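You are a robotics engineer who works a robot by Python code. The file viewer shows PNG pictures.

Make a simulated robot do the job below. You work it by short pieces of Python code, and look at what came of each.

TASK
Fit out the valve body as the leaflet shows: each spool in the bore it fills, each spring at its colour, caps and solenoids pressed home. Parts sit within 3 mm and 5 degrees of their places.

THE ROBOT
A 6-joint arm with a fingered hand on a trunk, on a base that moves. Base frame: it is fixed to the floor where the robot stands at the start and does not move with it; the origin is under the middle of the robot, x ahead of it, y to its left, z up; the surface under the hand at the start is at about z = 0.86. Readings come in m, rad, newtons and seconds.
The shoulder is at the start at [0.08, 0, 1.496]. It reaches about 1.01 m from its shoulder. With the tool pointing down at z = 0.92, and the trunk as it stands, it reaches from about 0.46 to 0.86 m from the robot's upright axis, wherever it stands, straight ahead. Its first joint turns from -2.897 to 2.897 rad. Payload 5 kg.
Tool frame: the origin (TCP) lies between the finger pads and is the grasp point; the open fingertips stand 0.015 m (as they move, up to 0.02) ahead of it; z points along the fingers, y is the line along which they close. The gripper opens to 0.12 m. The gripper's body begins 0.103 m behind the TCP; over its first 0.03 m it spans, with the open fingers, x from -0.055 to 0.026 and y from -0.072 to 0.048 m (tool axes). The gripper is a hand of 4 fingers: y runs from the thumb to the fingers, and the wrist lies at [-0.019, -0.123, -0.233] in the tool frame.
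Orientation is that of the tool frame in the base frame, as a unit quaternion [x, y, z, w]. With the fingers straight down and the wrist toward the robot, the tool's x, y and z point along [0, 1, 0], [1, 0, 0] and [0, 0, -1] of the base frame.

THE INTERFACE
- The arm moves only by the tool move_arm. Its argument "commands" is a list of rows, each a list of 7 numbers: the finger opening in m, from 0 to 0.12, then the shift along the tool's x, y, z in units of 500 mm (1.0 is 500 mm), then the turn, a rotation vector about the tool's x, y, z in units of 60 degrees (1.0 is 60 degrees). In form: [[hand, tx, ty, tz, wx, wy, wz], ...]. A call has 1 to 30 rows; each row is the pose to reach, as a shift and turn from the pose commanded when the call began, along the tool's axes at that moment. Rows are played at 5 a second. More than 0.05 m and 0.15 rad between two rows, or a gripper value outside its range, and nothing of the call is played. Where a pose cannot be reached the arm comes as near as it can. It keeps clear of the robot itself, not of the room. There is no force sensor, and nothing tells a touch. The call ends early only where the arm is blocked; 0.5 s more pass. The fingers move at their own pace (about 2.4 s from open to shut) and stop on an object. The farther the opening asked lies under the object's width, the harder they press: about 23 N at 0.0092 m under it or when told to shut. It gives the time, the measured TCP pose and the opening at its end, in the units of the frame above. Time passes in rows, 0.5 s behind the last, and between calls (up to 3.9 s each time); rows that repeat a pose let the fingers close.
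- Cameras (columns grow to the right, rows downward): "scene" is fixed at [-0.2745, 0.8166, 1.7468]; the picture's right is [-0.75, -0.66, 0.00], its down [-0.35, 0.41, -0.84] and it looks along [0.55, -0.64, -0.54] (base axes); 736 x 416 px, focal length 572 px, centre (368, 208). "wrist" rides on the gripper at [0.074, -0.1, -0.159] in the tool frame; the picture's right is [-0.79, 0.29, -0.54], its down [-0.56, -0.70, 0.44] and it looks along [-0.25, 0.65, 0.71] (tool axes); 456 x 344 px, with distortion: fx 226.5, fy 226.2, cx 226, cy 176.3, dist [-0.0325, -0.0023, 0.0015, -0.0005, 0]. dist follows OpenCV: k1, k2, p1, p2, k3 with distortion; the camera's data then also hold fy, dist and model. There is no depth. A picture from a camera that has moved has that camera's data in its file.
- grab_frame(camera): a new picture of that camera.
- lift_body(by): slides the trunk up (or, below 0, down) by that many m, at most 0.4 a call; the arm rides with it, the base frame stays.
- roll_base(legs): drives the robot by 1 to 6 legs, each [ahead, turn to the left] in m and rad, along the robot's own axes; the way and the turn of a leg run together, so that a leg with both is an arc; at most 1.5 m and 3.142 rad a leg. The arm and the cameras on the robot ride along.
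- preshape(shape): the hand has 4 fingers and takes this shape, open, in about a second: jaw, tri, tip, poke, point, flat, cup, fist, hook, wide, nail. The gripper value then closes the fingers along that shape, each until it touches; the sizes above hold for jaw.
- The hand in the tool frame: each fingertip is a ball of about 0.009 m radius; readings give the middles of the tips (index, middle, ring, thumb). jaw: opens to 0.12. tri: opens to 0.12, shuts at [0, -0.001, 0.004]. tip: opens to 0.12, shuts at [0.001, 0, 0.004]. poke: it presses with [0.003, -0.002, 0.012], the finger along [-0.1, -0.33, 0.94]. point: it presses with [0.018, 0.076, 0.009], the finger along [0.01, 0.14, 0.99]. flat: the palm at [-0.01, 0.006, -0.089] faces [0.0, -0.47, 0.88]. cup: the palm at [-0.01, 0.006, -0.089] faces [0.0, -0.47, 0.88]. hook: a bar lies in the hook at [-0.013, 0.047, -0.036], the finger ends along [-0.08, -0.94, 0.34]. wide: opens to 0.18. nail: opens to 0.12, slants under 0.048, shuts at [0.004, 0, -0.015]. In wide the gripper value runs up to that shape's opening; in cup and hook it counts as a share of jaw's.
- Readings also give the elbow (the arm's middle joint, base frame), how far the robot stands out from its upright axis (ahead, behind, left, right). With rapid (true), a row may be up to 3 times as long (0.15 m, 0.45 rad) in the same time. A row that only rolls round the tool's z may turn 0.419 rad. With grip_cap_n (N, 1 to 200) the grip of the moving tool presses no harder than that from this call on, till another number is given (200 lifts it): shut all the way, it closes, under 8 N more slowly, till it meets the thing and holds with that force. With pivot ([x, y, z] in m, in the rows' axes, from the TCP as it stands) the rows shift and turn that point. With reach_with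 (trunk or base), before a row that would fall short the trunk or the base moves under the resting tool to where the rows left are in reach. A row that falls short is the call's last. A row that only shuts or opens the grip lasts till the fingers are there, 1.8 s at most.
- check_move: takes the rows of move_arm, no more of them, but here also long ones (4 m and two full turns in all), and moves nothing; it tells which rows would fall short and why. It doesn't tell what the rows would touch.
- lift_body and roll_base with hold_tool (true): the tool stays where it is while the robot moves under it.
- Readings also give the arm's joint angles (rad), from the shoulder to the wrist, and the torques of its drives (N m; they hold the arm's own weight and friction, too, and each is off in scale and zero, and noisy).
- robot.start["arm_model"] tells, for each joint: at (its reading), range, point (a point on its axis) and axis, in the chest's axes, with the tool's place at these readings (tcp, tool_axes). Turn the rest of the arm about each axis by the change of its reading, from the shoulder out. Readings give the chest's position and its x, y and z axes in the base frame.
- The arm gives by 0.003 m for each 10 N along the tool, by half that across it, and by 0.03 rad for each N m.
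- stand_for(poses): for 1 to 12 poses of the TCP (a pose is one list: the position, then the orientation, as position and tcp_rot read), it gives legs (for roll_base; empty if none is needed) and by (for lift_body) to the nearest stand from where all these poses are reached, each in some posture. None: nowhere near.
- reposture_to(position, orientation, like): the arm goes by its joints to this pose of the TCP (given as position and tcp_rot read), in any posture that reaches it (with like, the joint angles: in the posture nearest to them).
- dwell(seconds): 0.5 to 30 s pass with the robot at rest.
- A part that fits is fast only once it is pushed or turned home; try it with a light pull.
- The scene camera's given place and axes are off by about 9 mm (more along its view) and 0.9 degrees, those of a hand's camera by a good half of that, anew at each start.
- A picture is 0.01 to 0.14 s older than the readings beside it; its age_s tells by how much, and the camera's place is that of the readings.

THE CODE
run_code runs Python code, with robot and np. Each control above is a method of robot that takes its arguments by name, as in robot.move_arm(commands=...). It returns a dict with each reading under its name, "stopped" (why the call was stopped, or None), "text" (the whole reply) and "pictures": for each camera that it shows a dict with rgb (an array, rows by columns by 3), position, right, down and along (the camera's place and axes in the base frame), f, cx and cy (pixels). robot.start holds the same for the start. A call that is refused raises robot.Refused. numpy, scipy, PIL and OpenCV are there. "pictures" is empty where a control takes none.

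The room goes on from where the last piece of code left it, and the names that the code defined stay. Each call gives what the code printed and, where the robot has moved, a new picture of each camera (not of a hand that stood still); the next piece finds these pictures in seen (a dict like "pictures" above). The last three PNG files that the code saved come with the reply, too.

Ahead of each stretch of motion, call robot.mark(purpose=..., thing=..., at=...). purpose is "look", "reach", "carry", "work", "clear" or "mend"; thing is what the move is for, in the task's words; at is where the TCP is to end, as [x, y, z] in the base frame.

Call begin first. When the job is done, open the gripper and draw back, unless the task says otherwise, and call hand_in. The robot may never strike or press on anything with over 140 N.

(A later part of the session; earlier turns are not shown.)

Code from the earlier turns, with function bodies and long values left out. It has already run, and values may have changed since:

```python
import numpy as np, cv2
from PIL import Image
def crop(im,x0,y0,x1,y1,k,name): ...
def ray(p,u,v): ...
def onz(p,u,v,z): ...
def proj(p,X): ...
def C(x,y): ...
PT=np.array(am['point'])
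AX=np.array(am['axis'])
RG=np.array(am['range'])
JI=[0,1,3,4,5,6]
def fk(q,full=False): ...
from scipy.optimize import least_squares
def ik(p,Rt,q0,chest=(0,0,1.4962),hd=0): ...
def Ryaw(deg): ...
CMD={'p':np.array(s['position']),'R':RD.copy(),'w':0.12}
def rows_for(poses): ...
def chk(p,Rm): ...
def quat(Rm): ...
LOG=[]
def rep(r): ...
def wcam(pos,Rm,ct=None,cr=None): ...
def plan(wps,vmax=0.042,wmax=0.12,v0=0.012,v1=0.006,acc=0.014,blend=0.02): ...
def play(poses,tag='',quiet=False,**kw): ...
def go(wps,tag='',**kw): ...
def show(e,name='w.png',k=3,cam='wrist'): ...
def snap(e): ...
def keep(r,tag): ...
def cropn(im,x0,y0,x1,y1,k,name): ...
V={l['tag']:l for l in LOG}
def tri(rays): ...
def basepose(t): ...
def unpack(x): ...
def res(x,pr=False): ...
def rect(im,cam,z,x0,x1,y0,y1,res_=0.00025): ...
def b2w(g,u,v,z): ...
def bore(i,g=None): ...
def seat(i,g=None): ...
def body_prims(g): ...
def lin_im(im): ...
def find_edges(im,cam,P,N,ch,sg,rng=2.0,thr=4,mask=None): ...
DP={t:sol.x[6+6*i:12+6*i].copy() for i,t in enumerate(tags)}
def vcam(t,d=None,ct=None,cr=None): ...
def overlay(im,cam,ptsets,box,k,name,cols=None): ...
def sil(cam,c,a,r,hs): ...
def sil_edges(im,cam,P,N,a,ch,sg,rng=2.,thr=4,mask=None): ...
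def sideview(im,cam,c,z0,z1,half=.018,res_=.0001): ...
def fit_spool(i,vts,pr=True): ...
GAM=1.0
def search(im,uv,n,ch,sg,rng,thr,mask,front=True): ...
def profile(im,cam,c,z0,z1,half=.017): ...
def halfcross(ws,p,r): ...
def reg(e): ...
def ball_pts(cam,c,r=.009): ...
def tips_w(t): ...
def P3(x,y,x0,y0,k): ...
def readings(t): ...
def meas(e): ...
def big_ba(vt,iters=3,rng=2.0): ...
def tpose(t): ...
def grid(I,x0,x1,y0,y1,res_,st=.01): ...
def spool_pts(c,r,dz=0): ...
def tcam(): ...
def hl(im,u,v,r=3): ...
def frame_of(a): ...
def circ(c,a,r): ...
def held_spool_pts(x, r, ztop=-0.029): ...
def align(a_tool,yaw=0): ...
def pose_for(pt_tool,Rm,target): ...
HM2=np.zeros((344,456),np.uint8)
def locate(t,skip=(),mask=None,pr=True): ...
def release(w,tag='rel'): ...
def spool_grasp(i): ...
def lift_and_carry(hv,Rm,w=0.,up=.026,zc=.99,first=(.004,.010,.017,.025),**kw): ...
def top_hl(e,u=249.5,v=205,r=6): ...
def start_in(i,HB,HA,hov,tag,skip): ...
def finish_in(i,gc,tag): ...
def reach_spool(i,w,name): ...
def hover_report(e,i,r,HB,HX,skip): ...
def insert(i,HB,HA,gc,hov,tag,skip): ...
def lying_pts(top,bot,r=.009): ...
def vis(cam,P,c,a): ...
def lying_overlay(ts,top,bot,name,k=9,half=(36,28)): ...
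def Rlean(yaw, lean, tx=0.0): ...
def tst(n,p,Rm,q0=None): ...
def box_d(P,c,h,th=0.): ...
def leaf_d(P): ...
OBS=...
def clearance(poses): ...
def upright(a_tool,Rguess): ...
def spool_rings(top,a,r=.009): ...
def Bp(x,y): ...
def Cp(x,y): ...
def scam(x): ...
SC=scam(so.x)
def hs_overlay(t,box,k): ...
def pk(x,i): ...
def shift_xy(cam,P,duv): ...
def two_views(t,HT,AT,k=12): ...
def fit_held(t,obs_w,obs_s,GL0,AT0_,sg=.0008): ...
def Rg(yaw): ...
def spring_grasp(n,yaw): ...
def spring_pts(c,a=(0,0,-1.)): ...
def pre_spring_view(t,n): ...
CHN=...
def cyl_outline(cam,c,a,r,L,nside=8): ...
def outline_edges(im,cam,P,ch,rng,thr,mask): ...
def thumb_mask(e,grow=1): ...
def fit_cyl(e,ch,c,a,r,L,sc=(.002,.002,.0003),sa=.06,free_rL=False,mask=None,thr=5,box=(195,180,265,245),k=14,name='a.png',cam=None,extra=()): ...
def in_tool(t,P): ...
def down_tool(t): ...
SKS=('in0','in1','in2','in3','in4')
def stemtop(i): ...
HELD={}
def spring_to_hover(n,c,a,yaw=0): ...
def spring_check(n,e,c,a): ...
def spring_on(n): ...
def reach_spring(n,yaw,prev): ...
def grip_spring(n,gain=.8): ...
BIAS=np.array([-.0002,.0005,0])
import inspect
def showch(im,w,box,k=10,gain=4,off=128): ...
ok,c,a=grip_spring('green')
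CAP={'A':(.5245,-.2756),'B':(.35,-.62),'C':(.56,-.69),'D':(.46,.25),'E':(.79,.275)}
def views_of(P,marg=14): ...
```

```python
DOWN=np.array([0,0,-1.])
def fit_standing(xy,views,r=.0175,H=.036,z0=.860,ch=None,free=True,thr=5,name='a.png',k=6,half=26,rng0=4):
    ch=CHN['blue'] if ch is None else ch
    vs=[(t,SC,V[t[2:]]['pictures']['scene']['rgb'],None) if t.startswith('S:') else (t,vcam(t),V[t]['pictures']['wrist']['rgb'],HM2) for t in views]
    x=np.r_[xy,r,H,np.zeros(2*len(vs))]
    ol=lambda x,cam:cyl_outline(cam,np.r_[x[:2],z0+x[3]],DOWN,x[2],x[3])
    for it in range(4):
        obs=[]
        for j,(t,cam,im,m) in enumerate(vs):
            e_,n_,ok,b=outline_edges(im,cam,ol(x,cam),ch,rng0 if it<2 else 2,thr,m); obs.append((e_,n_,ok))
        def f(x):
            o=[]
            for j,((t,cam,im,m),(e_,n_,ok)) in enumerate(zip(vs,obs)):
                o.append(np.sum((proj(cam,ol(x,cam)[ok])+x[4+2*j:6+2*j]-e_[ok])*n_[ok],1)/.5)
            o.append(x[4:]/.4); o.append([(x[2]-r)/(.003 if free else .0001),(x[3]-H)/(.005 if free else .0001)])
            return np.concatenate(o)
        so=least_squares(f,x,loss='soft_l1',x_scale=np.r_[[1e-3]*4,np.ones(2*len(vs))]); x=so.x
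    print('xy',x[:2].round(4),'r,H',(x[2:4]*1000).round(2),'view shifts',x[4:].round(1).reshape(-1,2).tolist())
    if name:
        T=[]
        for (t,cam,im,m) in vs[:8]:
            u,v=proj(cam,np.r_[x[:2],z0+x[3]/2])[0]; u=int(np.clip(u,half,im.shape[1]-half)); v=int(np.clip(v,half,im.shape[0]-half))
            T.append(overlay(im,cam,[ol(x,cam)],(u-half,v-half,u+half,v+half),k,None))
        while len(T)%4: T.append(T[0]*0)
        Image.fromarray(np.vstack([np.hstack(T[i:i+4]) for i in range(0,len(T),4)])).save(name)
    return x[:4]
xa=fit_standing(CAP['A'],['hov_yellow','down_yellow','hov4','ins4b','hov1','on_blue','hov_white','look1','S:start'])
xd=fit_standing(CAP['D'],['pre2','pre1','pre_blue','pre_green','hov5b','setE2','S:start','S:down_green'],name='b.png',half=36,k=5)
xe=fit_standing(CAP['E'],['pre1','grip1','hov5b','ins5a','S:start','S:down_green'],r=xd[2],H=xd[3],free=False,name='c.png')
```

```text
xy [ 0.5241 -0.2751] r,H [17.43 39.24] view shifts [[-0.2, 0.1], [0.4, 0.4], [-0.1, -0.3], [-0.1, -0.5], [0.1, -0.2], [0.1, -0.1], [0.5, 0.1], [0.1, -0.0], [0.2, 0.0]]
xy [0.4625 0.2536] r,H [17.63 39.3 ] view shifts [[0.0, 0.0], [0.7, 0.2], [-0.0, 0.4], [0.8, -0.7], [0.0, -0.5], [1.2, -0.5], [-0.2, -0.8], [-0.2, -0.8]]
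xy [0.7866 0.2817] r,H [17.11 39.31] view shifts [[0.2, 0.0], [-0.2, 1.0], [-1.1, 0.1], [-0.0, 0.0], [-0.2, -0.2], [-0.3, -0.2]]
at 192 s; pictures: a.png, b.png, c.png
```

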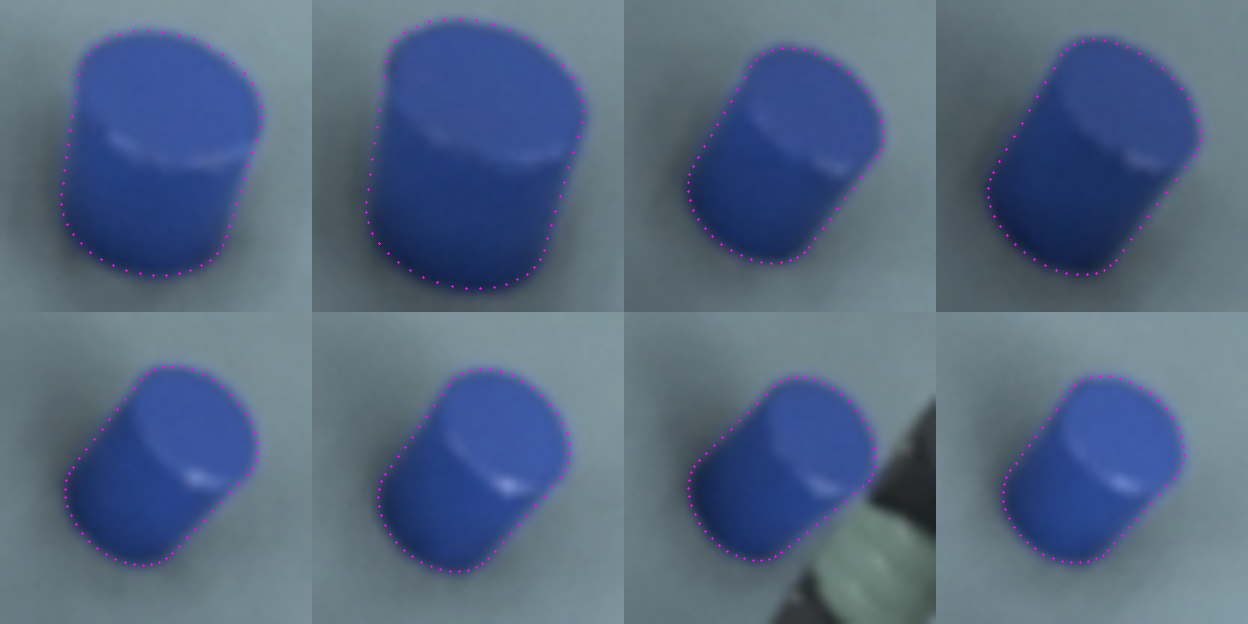

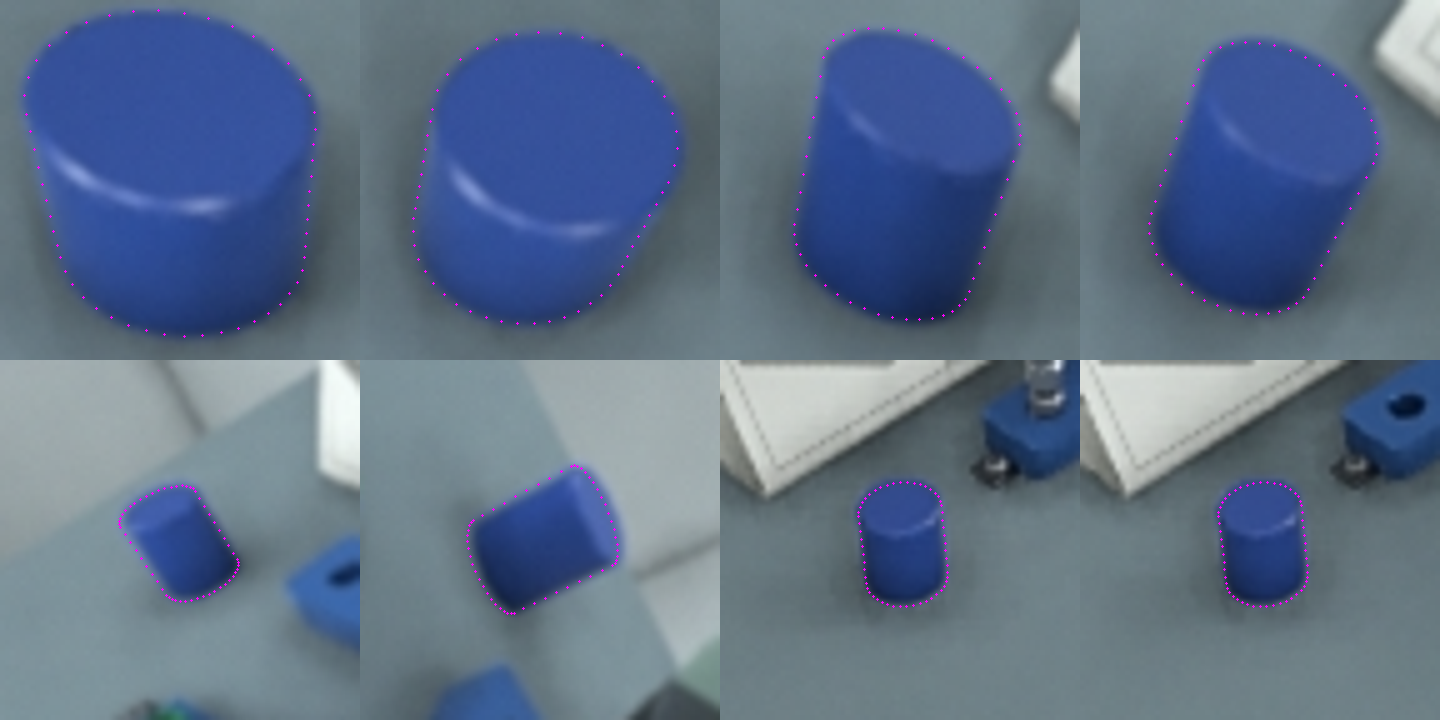

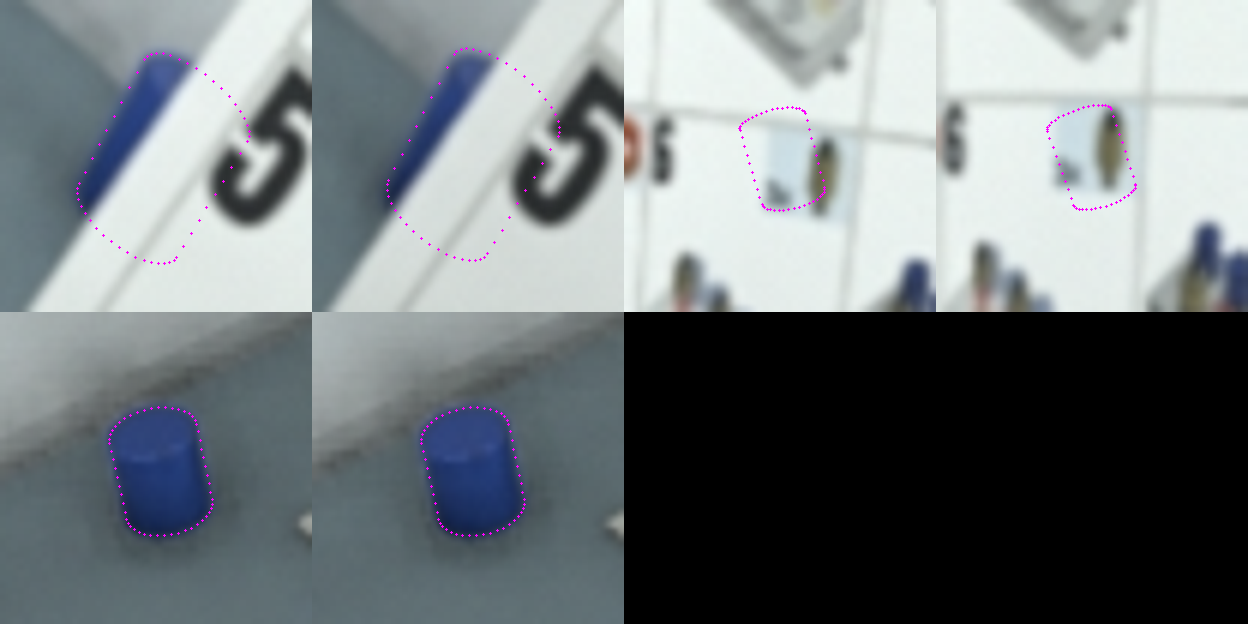

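```python
RC,HC=.0175,.0395
CAP['A']=xa[:2]; CAP['D']=xd[:2]; CAP['E']=xe[:2]
xc=fit_standing(CAP['C'],['afterroll','look1','look3','gripT','liftT2','S:start','S:down_green'],r=RC,H=HC,free=False,name='a.png',half=18,k=8)
CAP['C']=xc[:2]
for t,nm in [('down_yellow','b.png'),('hov_yellow','c.png')]:
    overlay(V[t]['pictures']['wrist']['rgb'],vcam(t),[cyl_outline(vcam(t),np.r_[CAP['B'],.86+HC],DOWN,RC,HC)],(260,200,456,344),6,nm)
```

```text
xy [ 0.5656 -0.6856] r,H [16.39 39.04] view shifts [[-0.5, 0.2], [-0.2, -0.0], [0.2, -0.1], [0.7, 0.5], [0.9, -0.1], [-0.2, 0.7], [0.0, 0.0]]
at 192 s; pictures: a.png, b.png, c.png
```

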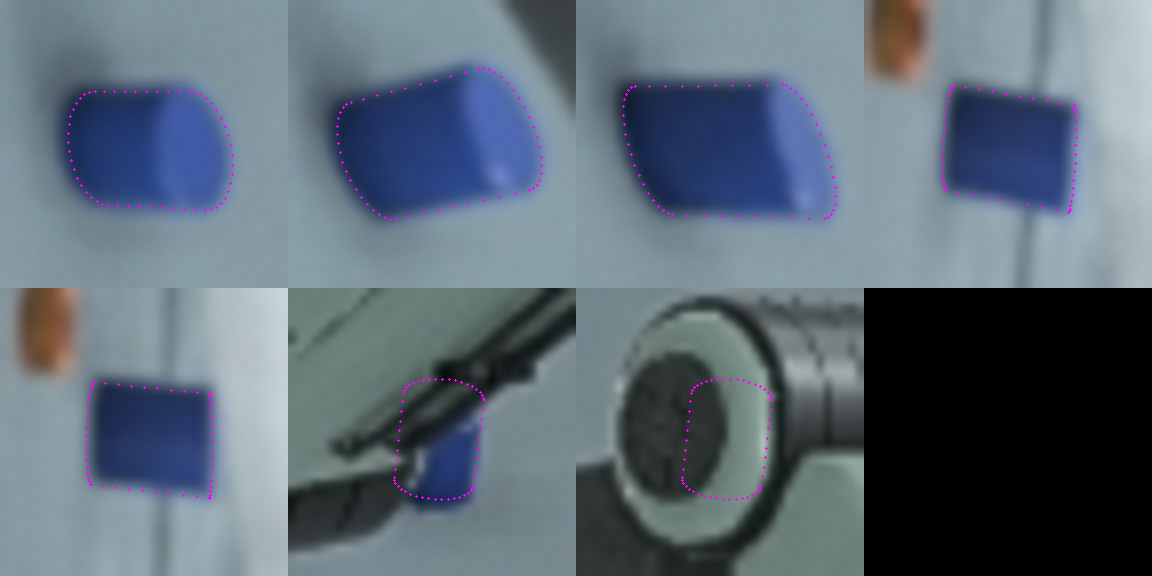

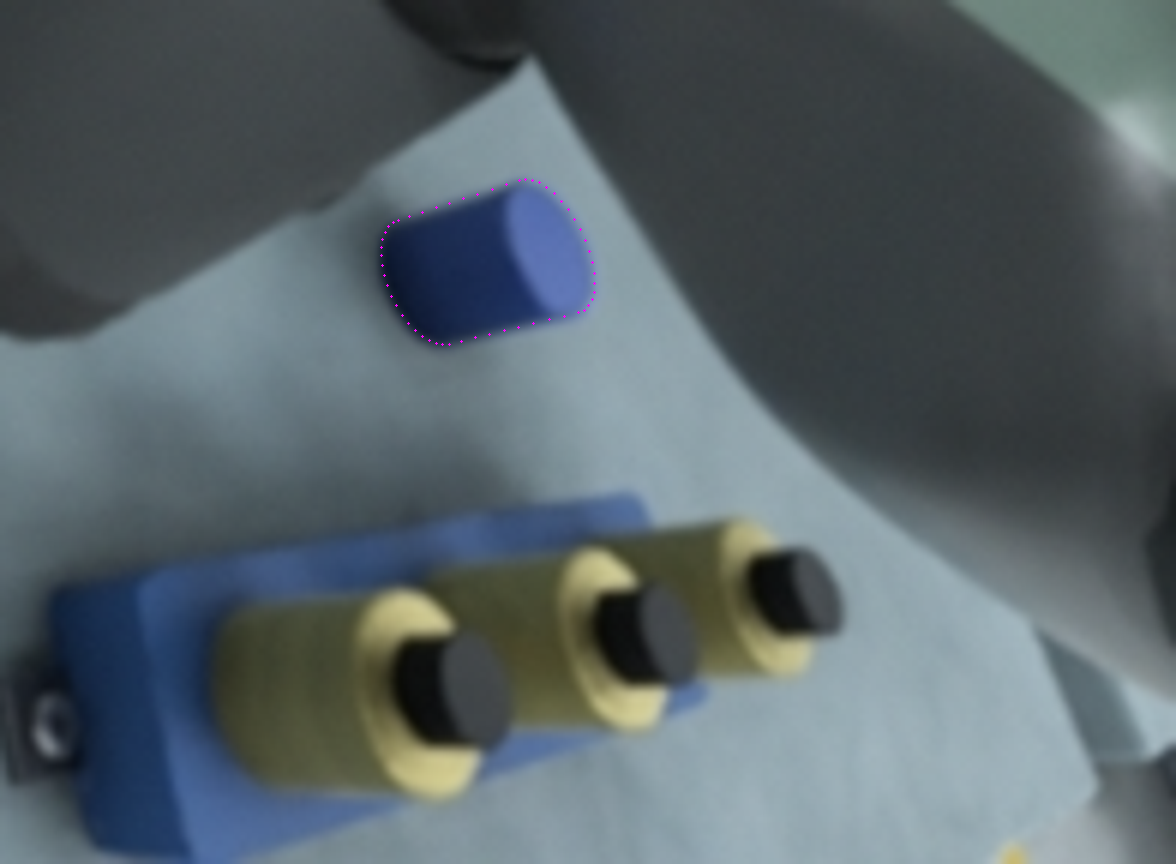

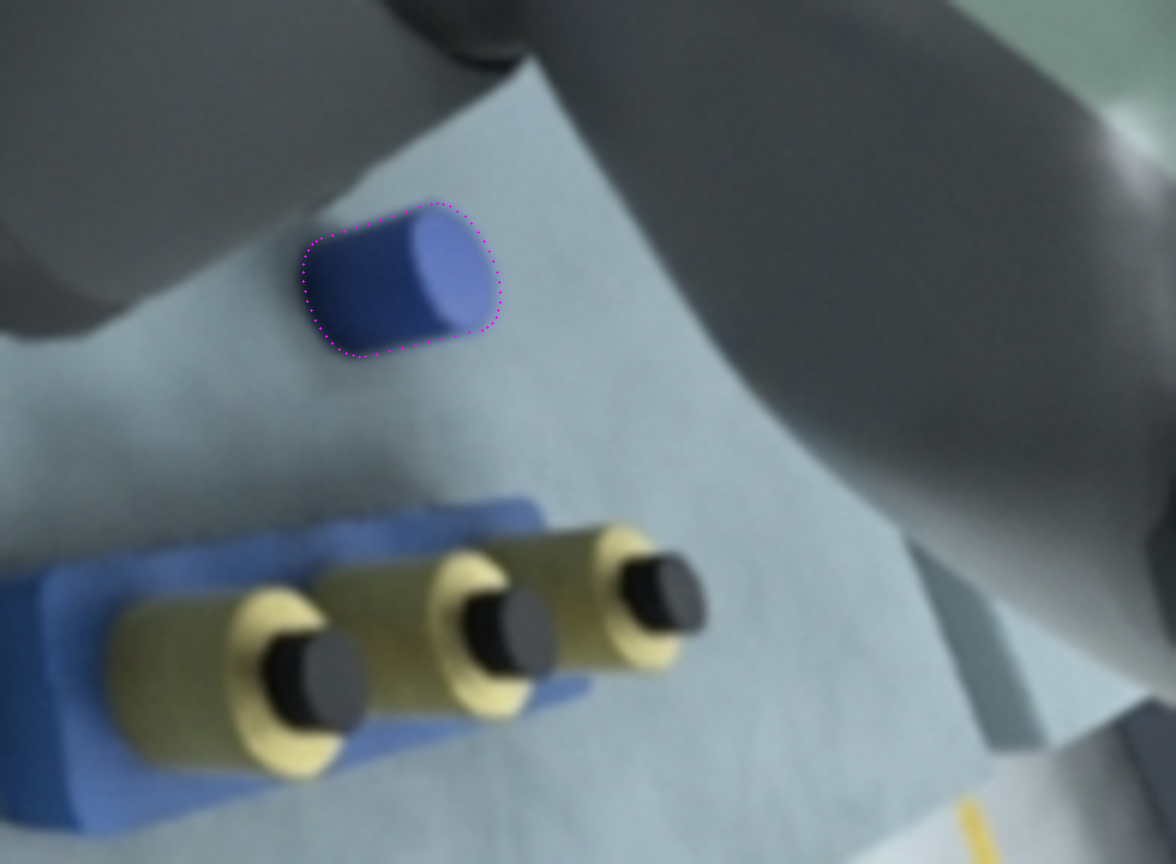

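```python
HM2_=HM2.copy(); HM2=np.zeros_like(HM2)
xb=fit_standing(CAP['B'],['hov_yellow','on_yellow','down_yellow','S:pre_green','S:pre_blue'],r=RC,H=HC,free=False,name=None); CAP['B']=xb[:2]
HM2=HM2_
sc=V['pre_green']['pictures']['scene']['rgb']
I=cv2.resize(sc[165:235,500:580],None,fx=12,fy=12,interpolation=cv2.INTER_CUBIC); Image.fromarray(I).save('a.png')
I=cv2.resize(sc[160:195,375:475],None,fx=12,fy=12,interpolation=cv2.INTER_CUBIC); Image.fromarray(I).save('b.png')
print(views_of(np.r_[.27,-.565,.9])); print(views_of(np.r_[.612,-.466,.865]))
```

```text
xy [ 0.3476 -0.6178] r,H [16.88 39.38] view shifts [[-0.1, -0.2], [0.1, -0.2], [0.3, 0.1], [-0.2, 0.4], [-0.1, 0.3]]
[('hov_yellow', 333, 302, np.float64(0.31)), ('on_yellow', 340, 303, np.float64(0.3)), ('down_yellow', 352, 302, np.float64(0.29)), ('rel_yellow', 352, 302, np.float64(0.29))]
[('afterroll', 247, 269, np.float64(0.57)), ('look2', 335, 302, np.float64(0.41)), ('look3', 356, 267, np.float64(0.48)), ('lift5', 370, 273, np.float64(0.49)), ('hov_yellow', 226, 113, np.float64(0.44)), ('on_yellow', 227, 112, np.float64(0.43)), ('down_yellow', 232, 105, np.float64(0.42)), ('rel_yellow', 232, 105, np.float64(0.42))]
at 192 s; pictures: a.png, b.png
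```

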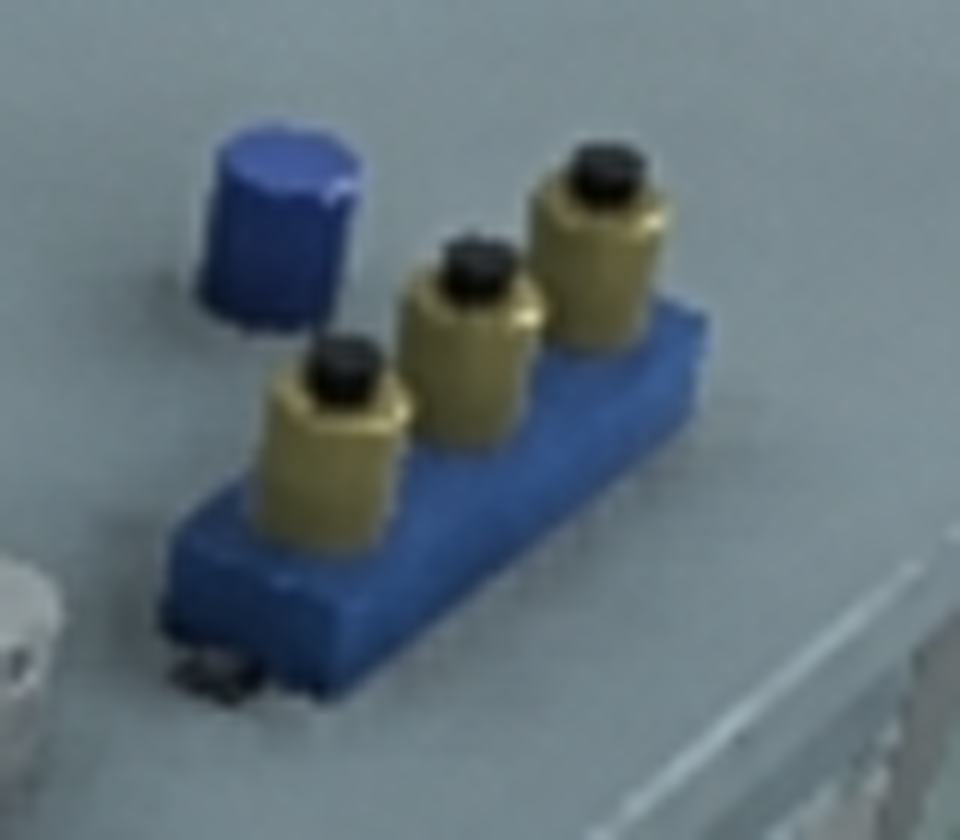

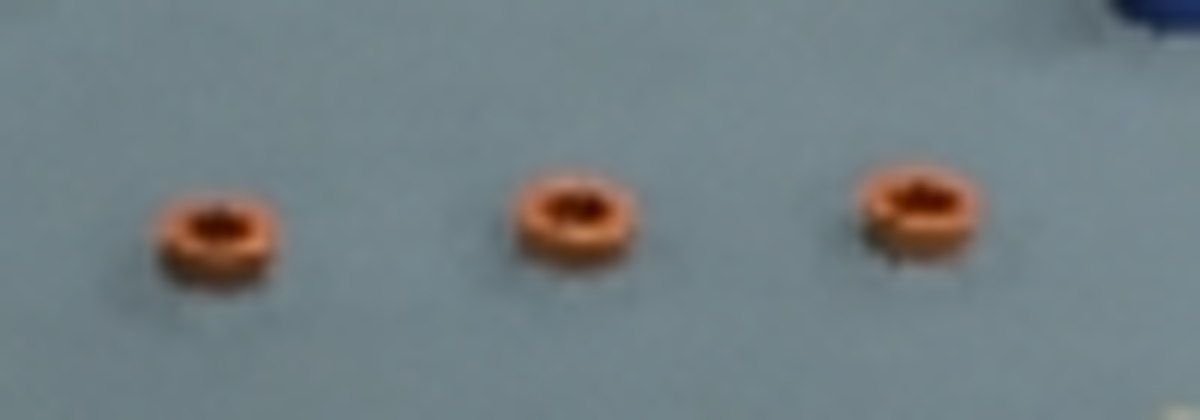

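```python
cy=vcam('down_yellow'); SOL=[]
for (u,v),(us,vs) in zip([(474,692),(665,635),(815,592)],[(347,352),(480,254),(610,160)]):
    P=tri([ray(cy,260+u/6,200+v/6),ray(SC,500+us/12,165+vs/12)]); SOL.append(P); print(P.round(4),proj(cy,P)[0].round(1),(260+u/6,200+v/6))
for nm,(u,v),(us,vs) in [('rack near corner top',(200,860),(335,605)),('rack far-left corner top',(145,580),(175,540))]:
    print(nm,tri([ray(cy,260+u/6,200+v/6),ray(SC,500+us/12,165+vs/12)]).round(4))
print(CAP)
e=V['down_green']; print({k:e[k] for k in e if k not in('pictures','cmd')})
print(RG,JI)
```

```text
[ 0.2694 -0.4839  0.9348] [338.9 315.3] (339.0, 315.3333333333333)
[ 0.2672 -0.5456  0.9344] [370.7 305.9] (370.8333333333333, 305.8333333333333)
[ 0.2645 -0.6078  0.9341] [395.6 298.7] (395.83333333333337, 298.6666666666667)
rack near corner top [ 0.2494 -0.457   0.8883]
rack far-left corner top [ 0.2933 -0.4638  0.8837]
{'A': array([ 0.5241, -0.2751]), 'B': array([ 0.3476, -0.6178]), 'C': array([ 0.5656, -0.6856]), 'D': array([0.4625, 0.2536]), 'E': array([0.7866, 0.2817])}
{'stopped': None, 'time': 192.4, 'position': [0.3821, -0.155, 0.9418], 'tcp_rot': [0.706, 0.708, -0.01, -0.021], 'width': 0.0076, 'shape': 'tip', 'fingertips': [[0.0014, 0.013, 0.0051], [-0.012, -0.0022, -0.0685], [-0.0332, -0.0053, -0.0777], [0.001, -0.0173, 0.0036]], 'joint angles': [0.461, 0.08, 0.0, 1.857, 0.272, -1.396, -0.429], 'joint torques': [-1.69, 14.34, 0.07, 10.28, 0.95, 1.11, -0.41], 'elbow': [-0.026, -0.031, 1.0931], "joints allow a turn about the tool's z of": [1.92, -1.396], 'trunk travel left (down, up)': [-0.775, 0.065], 'robot x, y, heading': [-0.1696, -0.0039, 0.002], 'stands out': [0.61, 0.296, 0.338, 0.338], 'chest position': [-0.1718, -0.001, 1.4952], 'chest axes': [[1.0, 0.0013, -0.0001], [-0.0013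, 1.0, 0.0001], [0.0001, -0.0001, 1.0]], 'tag': 'down_green'}
[[-2.8623  2.8623]
 [-1.1519  2.1642]
 [ 0.      0.    ]
 [ 0.0349  2.5656]
 [-2.8623  2.8623]
 [-2.0071  2.0071]
 [-3.002   3.002 ]] [0, 1, 3, 4, 5, 6]
at 192 s; pictures: none, as the robot has not moved
```

```python
print(PT.round(3),AX.round(2)); qn=np.array(V['down_green']['joint angles'])
RING=[np.array(p) for p in[(0.6717,-0.394),(0.612,-0.466),(0.546,-0.527)]]
TG={**{'cap'+n:np.r_[CAP[n],.89] for n in CAP},**{'b%d'%i:np.r_[bore(i)[:2],.94] for i in(0,2,4)},**{'b%dh'%i:np.r_[bore(i)[:2],1.0] for i in(0,4)},**{'s%d'%i:np.r_[seat(i)[:2],.93] for i in(0,2)},'s0h':np.r_[seat(0)[:2],1.0],**{'r%d'%i:np.r_[RING[i],.855] for i in range(3)},**{'sol%d'%i:np.r_[SOL[i][:2],.92] for i in(0,2)}}
def margin(q): return np.min(np.minimum(q-RG[:,0],RG[:,1]-q)[JI])
def okyaws(p,chest,hd=0,ys=range(-120,91,15),mm=.08):
    out=[]
    for y in ys:
        q0=qn.copy(); q0[0]=0.0 if False else qn[0]
        q,err=ik(p,Rg(y),q0,chest,hd)
        if err<5e-4 and margin(q)>mm: out.append(y)
    return (min(out),max(out),len(out)) if out else None
for bx,dz in[(-.17,0),(-.085,0),(-.04,0),(0,0),(-.085,-.15),(-.04,-.15),(0,-.15)]:
    print(bx,dz,{n:okyaws(p,(bx,0,1.4953+dz)) for n,p in TG.items()})
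```

```text
[[ 0.08   0.     0.105]
 [ 0.08   0.     0.   ]
 [ 0.146 -0.034 -0.097]
 [ 0.327 -0.126 -0.301]
 [ 0.417 -0.172 -0.246]
 [ 0.556 -0.243 -0.075]
 [ 0.598 -0.243 -0.131]] [[ 0.   -0.   -1.  ]
 [-0.46 -0.89  0.  ]
 [ 0.    0.    0.  ]
 [-0.46 -0.89  0.  ]
 [ 0.6  -0.31  0.74]
 [-0.25 -0.95 -0.19]
 [ 0.6  -0.   -0.8 ]]
-0.17 0 {'capA': (-105, 30, 10), 'capB': (-90, -45, 4), 'capC': None, 'capD': (-90, 90, 13), 'capE': None, 'b0': (-105, 75, 13), 'b2': (-120, 75, 14), 'b4': (-120, 75, 14), 'b0h': (-90, 45, 10), 'b4h': (-120, 60, 13), 's0': (-105, 60, 12), 's2': (-120, 60, 13), 's0h': (-90, 45, 10), 'r0': None, 'r1': None, 'r2': None, 'sol0': (-120, 45, 12), 'sol2': (-120, -15, 8)}
-0.085 0 {'capA': (-120, 75, 14), 'capB': (-120, -15, 8), 'capC': None, 'capD': (-75, 90, 12), 'capE': None, 'b0': (-90, 60, 11), 'b2': (-105, 45, 11), 'b4': (-120, 45, 12), 'b0h': (-75, 30, 8), 'b4h': (-120, 30, 11), 's0': (-105, 45, 11), 's2': (-120, 45, 12), 's0h': (-90, 30, 9), 'r0': None, 'r1': None, 'r2': None, 'sol0': (-120, 90, 15), 'sol2': (-120, 0, 9)}
-0.04 0 {'capA': (-120, 90, 15), 'capB': (-120, -15, 8), 'capC': None, 'capD': (-60, 90, 11), 'capE': None, 'b0': (-90, 45, 10), 'b2': (-105, 45, 11), 'b4': (-120, 45, 12), 'b0h': (-75, 30, 8), 'b4h': (-120, 15, 10), 's0': (-105, 45, 11), 's2': (-120, 30, 11), 's0h': (-90, 15, 8), 'r0': (-45, -30, 2), 'r1': (-60, -30, 3), 'r2': (-75, -30, 4), 'sol0': (-120, 45, 12), 'sol2': (-120, 15, 10)}
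0 0 {'capA': (-120, 90, 15), 'capB': (-120, -15, 8), 'capC': None, 'capD': (-60, 90, 11), 'capE': (0, 30, 3), 'b0': (-90, 45, 10), 'b2': (-105, 30, 10), 'b4': (-120, 30, 11), 'b0h': (-75, 30, 8), 'b4h': (-120, 15, 10), 's0': (-105, 30, 10), 's2': (-120, 15, 10), 's0h': (-90, 15, 7), 'r0': (-75, 0, 6), 'r1': (-90, -15, 6), 'r2': (-105, -15, 7), 'sol0': (-120, 30, 11), 'sol2': (-120, 15, 10)}
-0.085 -0.15 {'capA': (-105, 60, 12), 'capB': (-120, 15, 10), 'capC': None, 'capD': (-30, 90, 9), 'capE': None, 'b0': (-45, 0, 4), 'b2': (-60, 0, 5), 'b4': (-90, 0, 7), 'b0h': None, 'b4h': (-45, -45, 1), 's0': (-60, 0, 3), 's2': (-75, -15, 5), 's0h': None, 'r0': (-75, 0, 6), 'r1': (-90, 0, 7), 'r2': (-105, 0, 8), 'sol0': (-120, 0, 9), 'sol2': (-120, 30, 11)}
-0.04 -0.15 {'capA': (-90, 45, 10), 'capB': (-120, 15, 10), 'capC': None, 'capD': (-15, 90, 8), 'capE': (-30, 45, 6), 'b0': None, 'b2': (-60, -15, 4), 'b4': (-90, -15, 6), 'b0h': None, 'b4h': None, 's0': None, 's2': (-90, -15, 6), 's0h': None, 'r0': (-105, 15, 9), 'r1': (-105, 15, 9), 'r2': (-120, 15, 10), 'sol0': (-120, -15, 8), 'sol2': (-120, 45, 12)}
0 -0.15 {'capA': (-90, 30, 9), 'capB': (-120, 30, 11), 'capC': None, 'capD': (-15, 90, 8), 'capE': (-45, 75, 9), 'b0': None, 'b2': (-60, -30, 3), 'b4': (-90, -15, 6), 'b0h': None, 'b4h': None, 's0': None, 's2': (-90, -30, 5), 's0h': None, 'r0': (-120, 30, 11), 'r1': (-120, 30, 11), 'r2': (-120, 15, 10), 'sol0': (-120, -15, 8), 'sol2': (-120, 15, 10)}
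at 192 s; pictures: none, as the robot has not moved
```

```python
Image.fromarray(cv2.resize(V['start']['pictures']['scene']['rgb'],None,fx=2,fy=2,interpolation=cv2.INTER_CUBIC)).save('a.png')
sc=V['down_green']['pictures']['scene']['rgb']
Image.fromarray(cv2.resize(sc[160:340,150:330],None,fx=6,fy=6,interpolation=cv2.INTER_CUBIC)).save('b.png')
print(V['start'].get('stands out'))
Image.fromarray(cv2.resize(V['pre1']['pictures']['wrist']['rgb'],None,fx=3,fy=3,interpolation=cv2.INTER_CUBIC)).save('c.png')
```

```text
[0.771, 0.296, 0.338, 0.338]
at 192 s; pictures: a.png, b.png, c.png
```

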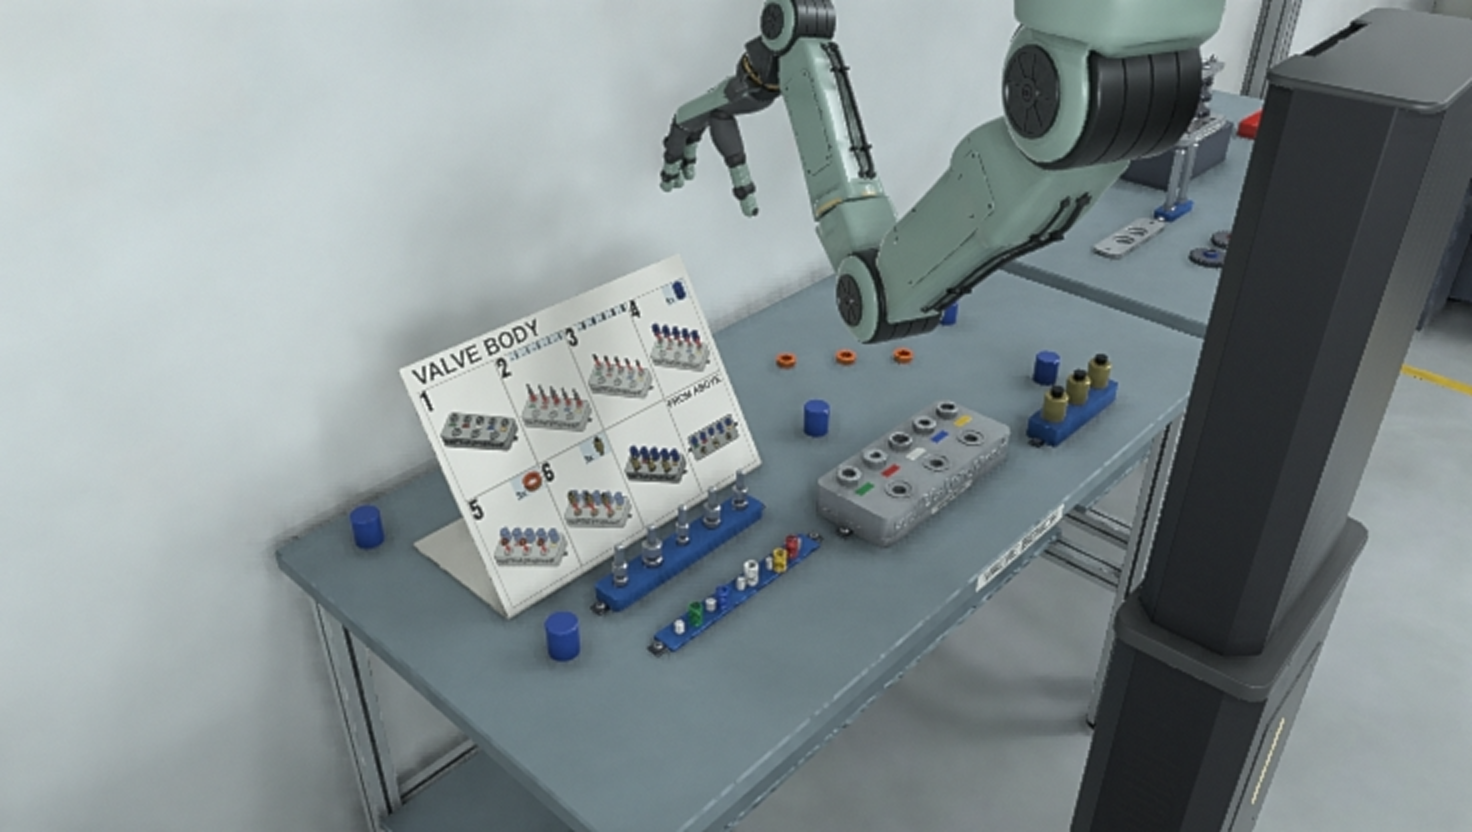

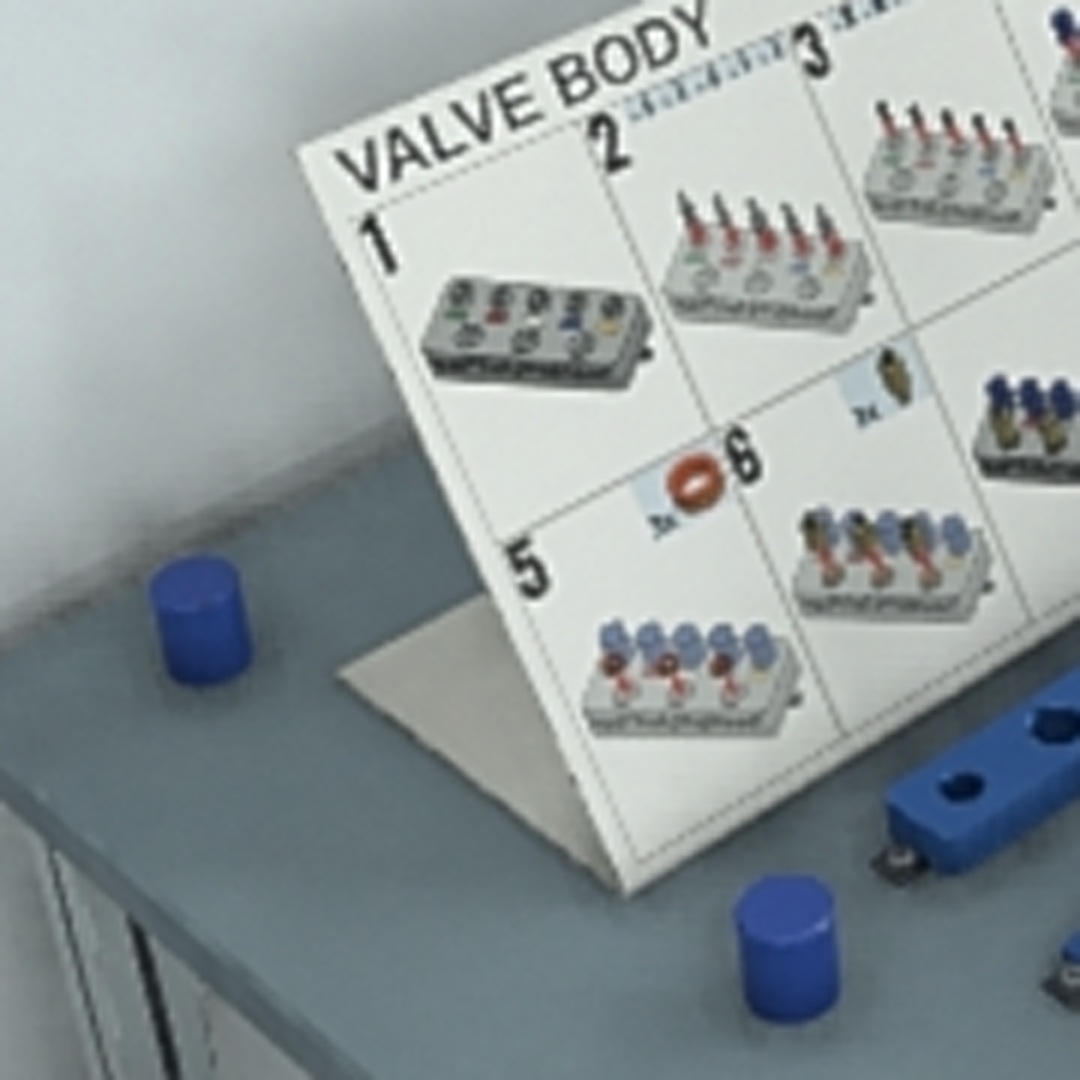

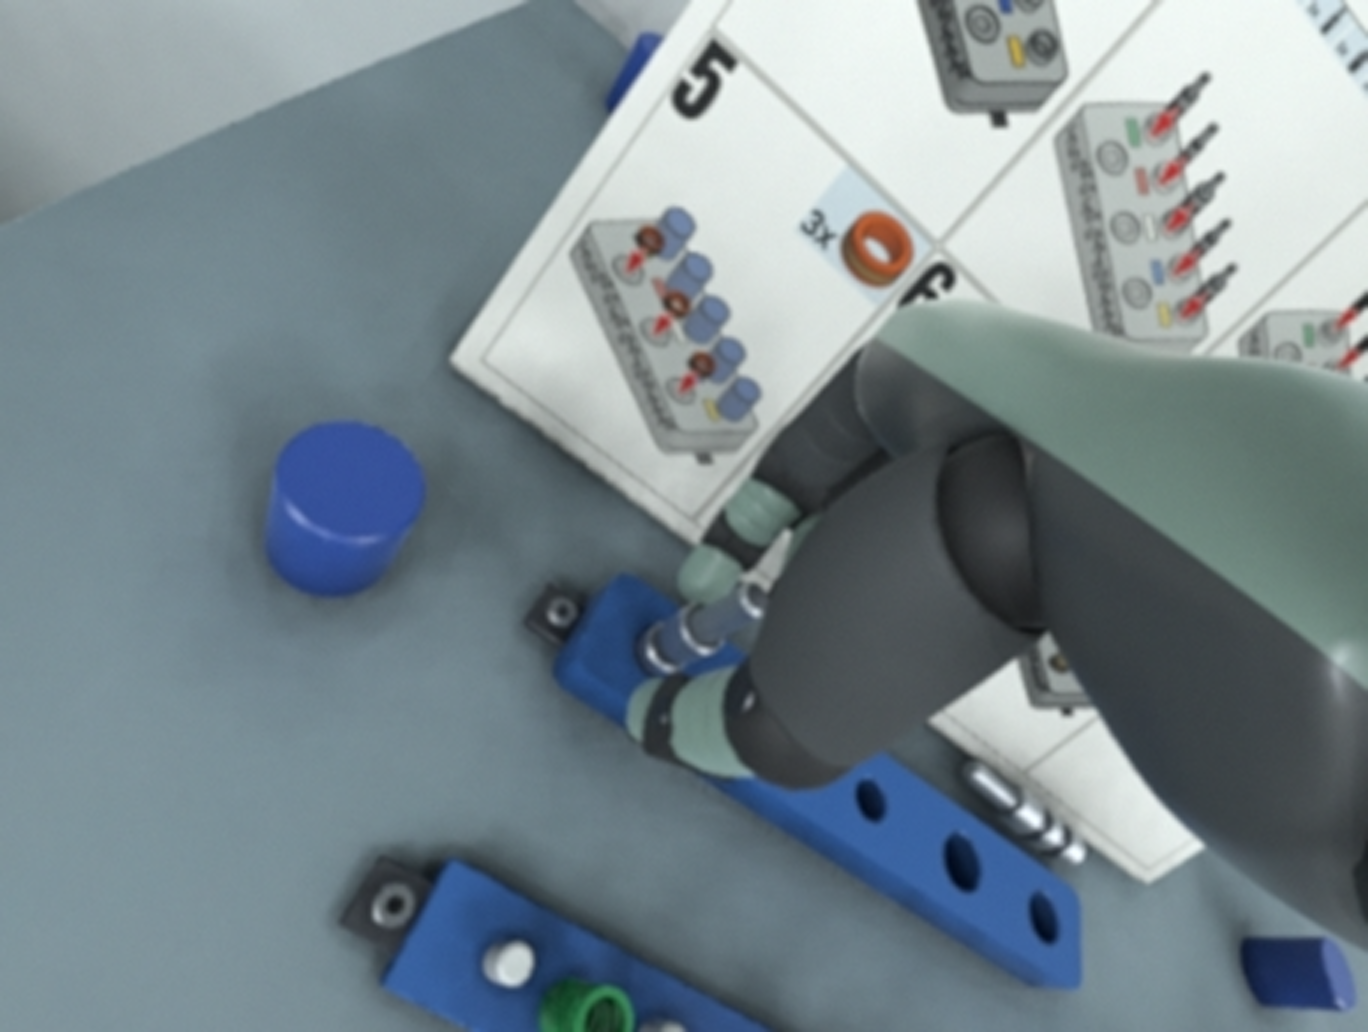

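```python
S=lambda u,v:(150+u/6,160+v/6)
print('leaflet bl',onz(SC,*S(627,897),.862).round(4),'foot',onz(SC,*S(335,678),.862).round(4))
print('back edge',onz(SC,*S(0,652),.86).round(4),onz(SC,*S(380,468),.86).round(4),onz(SC,139,273,.86).round(3),onz(SC,459,118,.86).round(3))
o=np.array([.5275,-.1565,.864]); u=np.array([.0375,1,0]); u/=np.linalg.norm(u); v=np.array([.149,-.006,.26]); v/=np.linalg.norm(v)
for P in (o+u*.42,o+u*.42+v*.3,o+v*.3,o): print(P.round(3),proj(SC,P).round(1))
print(S(627,897),S(293,150))
cp=vcam('pre1'); print('wrist: table corner',onz(cp,540/3,0,.86).round(3),'edge',onz(cp,560/3,8/3,.86).round(3),onz(cp,630/3,60/3,.86).round(3),'left edge',onz(cp,0,222/3,.86).round(3),'bl',onz(cp,450/3,360/3,.863).round(4))
```

```text
leaflet bl [0.5462 0.2622 0.862 ] foot [0.7363 0.2569 0.862 ]
back edge [0.8563 0.3362 0.86  ] [0.8456 0.1549 0.86  ] [0.861 0.363 0.86 ] [ 0.787 -0.937  0.86 ]
[0.543 0.263 0.864] [[254.9 309.6]]
[0.692 0.257 1.124] [[199.6 186.6]]
[ 0.677 -0.163  1.124] [[339.1 126.8]]
[ 0.528 -0.156  0.864] [[380.1 231.4]]
(254.5, 309.5) (198.83333333333334, 185.0)
wrist: table corner [0.824 0.367 0.86 ] edge [0.834 0.357 0.86 ] [0.842 0.307 0.86 ] left edge [0.493 0.383 0.86 ] bl [0.5461 0.2624 0.863 ]
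at 192 s; pictures: none, as the robot has not moved
```

```python
seenw=set()
for t,e in V.items():
    if e.get('shape')=='tip' and round(e['width'],3) not in seenw:
        seenw.add(round(e['width'],3)); print(t,e['width'],e['fingertips'][0],e['fingertips'][3])
for e in LOG:
    if e.get('width',0)>.04: print(e['tag'],e.get('shape'),e['width'],e['fingertips'])
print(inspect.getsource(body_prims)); print(SKS)
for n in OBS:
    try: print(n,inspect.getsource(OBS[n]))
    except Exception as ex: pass
```

```text
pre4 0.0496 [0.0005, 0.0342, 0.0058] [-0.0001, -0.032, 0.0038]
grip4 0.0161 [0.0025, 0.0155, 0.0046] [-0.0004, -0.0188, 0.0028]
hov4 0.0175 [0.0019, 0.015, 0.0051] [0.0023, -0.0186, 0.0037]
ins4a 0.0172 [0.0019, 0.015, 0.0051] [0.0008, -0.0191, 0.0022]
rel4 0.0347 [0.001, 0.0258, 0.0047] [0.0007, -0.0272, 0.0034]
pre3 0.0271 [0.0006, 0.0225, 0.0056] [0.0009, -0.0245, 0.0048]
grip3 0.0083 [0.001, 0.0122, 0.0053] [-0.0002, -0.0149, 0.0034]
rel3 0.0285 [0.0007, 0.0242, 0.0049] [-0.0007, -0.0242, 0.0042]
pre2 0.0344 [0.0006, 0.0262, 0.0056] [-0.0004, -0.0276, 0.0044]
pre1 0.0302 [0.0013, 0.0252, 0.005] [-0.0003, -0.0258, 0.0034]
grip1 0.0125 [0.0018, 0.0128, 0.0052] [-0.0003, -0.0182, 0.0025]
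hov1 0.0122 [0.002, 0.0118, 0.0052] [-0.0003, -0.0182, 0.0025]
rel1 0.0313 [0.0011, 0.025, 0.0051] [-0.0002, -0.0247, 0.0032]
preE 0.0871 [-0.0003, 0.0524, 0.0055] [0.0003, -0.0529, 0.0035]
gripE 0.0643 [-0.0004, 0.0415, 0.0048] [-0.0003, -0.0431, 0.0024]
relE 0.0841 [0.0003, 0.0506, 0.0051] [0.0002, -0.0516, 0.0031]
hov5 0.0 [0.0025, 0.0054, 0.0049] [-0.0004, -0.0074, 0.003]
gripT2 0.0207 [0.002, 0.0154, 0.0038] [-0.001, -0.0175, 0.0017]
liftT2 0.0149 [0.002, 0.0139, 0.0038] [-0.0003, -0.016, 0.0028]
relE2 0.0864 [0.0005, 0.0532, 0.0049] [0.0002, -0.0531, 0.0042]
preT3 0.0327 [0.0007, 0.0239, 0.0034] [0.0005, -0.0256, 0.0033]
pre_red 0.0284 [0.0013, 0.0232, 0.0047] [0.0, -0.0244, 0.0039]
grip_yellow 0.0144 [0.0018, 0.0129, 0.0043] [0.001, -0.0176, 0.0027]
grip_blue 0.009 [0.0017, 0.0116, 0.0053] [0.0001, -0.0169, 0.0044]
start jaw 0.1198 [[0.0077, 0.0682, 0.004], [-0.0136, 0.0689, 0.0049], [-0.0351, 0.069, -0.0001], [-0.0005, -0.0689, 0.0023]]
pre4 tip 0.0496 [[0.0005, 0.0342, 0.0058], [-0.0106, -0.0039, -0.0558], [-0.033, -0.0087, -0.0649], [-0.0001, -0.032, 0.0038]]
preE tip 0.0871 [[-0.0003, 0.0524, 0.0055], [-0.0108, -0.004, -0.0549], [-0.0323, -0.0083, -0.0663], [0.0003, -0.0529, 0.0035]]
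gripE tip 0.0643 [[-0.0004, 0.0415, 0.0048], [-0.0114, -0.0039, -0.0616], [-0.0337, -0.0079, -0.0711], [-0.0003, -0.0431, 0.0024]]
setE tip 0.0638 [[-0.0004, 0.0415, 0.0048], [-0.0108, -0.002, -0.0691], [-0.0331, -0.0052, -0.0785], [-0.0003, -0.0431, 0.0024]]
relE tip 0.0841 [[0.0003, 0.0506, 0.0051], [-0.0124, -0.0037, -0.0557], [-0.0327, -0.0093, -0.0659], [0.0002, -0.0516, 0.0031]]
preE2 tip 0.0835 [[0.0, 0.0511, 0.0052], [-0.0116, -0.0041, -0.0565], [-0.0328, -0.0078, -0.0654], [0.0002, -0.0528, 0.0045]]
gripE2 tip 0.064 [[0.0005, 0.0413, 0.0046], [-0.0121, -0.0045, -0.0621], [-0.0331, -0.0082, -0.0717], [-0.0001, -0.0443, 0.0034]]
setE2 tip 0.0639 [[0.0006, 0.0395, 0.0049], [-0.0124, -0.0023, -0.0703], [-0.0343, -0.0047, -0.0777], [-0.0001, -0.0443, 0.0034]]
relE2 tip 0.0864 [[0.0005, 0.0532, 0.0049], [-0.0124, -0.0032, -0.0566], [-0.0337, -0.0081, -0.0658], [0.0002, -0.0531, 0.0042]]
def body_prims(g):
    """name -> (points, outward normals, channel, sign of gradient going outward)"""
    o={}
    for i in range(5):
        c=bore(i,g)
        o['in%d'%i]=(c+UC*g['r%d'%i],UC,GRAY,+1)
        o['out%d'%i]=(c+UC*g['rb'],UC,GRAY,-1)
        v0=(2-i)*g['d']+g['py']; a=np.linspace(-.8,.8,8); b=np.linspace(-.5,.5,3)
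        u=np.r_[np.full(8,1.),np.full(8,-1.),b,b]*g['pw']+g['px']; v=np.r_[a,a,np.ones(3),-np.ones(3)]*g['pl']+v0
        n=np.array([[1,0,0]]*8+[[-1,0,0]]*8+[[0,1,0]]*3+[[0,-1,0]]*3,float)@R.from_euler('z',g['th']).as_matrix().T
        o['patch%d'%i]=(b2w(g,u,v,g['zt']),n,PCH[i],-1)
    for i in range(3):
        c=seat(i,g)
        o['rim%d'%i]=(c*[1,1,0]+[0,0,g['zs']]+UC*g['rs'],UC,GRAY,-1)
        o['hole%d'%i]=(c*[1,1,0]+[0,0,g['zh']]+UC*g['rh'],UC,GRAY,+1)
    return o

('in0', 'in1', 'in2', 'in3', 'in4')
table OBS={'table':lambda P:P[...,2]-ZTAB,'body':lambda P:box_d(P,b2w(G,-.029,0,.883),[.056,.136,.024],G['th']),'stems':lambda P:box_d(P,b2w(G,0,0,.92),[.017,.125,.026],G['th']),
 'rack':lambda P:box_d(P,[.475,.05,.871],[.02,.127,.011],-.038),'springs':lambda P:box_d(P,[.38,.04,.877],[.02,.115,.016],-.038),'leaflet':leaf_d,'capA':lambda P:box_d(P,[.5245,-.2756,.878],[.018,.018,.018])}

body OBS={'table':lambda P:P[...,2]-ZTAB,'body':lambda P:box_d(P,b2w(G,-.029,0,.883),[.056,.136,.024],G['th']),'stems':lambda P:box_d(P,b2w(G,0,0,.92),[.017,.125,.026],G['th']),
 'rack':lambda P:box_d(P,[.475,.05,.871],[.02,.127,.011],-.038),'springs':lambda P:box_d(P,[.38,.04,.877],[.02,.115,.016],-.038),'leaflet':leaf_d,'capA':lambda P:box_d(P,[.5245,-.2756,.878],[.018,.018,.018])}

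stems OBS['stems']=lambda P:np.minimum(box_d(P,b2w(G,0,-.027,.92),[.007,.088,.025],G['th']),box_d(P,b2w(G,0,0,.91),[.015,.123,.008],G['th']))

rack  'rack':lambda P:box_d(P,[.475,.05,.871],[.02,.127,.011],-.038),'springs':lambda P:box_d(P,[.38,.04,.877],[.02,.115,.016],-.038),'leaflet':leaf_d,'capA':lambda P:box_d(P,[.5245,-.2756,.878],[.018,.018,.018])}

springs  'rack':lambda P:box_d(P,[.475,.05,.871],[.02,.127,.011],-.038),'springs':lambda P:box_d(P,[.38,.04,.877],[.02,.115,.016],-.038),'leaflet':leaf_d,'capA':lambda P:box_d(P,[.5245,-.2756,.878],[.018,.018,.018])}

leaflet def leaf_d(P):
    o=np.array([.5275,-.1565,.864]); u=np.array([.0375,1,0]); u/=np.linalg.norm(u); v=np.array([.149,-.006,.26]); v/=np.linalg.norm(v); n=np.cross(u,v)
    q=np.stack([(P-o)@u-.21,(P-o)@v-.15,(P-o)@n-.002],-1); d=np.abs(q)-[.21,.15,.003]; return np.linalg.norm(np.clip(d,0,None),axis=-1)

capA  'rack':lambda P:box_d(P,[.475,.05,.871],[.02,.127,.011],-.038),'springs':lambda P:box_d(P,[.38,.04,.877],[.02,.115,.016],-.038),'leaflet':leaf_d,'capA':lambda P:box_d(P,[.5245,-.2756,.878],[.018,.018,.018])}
at 192 s; pictures: none, as the robot has not moved
```

```python
GCC=np.array([.0006,-.001,.0045]); WO=.053
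def Rc_(yaw): return align([0,.03,1.],yaw)
def cap_grasp(n,yaw): return pose_for(GCC,Rc_(yaw),np.r_[CAP[n],.86+HC-.013])-BIAS
CBOX=(180,165,270,260)
def cap_see(n,e,name='a.png'):
    t=e['tag']; DP[t]=meas(e)[0]; ct_=in_tool(t,np.r_[CAP[n],.86+HC]); print('predicted top in tool',(ct_*1000).round(2))
    c,a,_,_=fit_cyl(e,CHN['blue'],ct_,down_tool(t),RC,HC,sa=.003,name=name,k=9,box=CBOX,sc=(.003,.003,.0003))
    dx=c+a*.013-GCC; dx[2]=0; print('offset from grip centre',(dx*1000).round(2))
    HELD.update(c=c,a=a,dx=dx); return e
robot.mark(purpose='clear',thing='green spring',at=(CMD['p']+[0,0,.035]).tolist())
e=reg(release(.028,'rel_green')); cropn(e['pictures']['wrist']['rgb'],190,185,260,245,8,'c.png')
yaw=-15; tp=cap_grasp('A',yaw); p0=CMD['p'].copy(); Rm=Rc_(yaw)
ps=plan([(p0+[0,0,.038],CMD['R'],.032),(np.r_[tp[:2]+[-.012,.01],.975],Rm,WO),(tp+[0,0,.04],Rm,WO),(tp,Rm,WO)],blend=.02)
print(len(ps),clearance(ps))
robot.mark(purpose='reach',thing='cap',at=tp.tolist())
e=reg(play(ps,'pre_A')); cap_see('A',e)
```

```text
10 {'table': (62, 9, 11), 'body': (77, 0, 6), 'stems': (46, 0, 12), 'rack': (137, 0, 5), 'springs': (125, 0, 5), 'leaflet': (110, 9, 5), 'capA': (26, 9, 11)}
t 196.5 stopped None pos [0.5267, -0.2757, 0.8901] err mm [ 1.4  0.8 -0.9] rot err deg [-0.12  0.18  0.3 ] w 0.0497
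predicted top in tool [ 0.21 -2.19 -9.56]
fit top [ 0.71 -2.2  -9.5 ] axis [0.002 0.032 0.999] r,L 17.29 39.48 n 33 rms px 0.25
offset from grip centre [ 0.13 -0.79  0.  ]
at 197 s; pictures: scene, wrist, c.png, a.png
```

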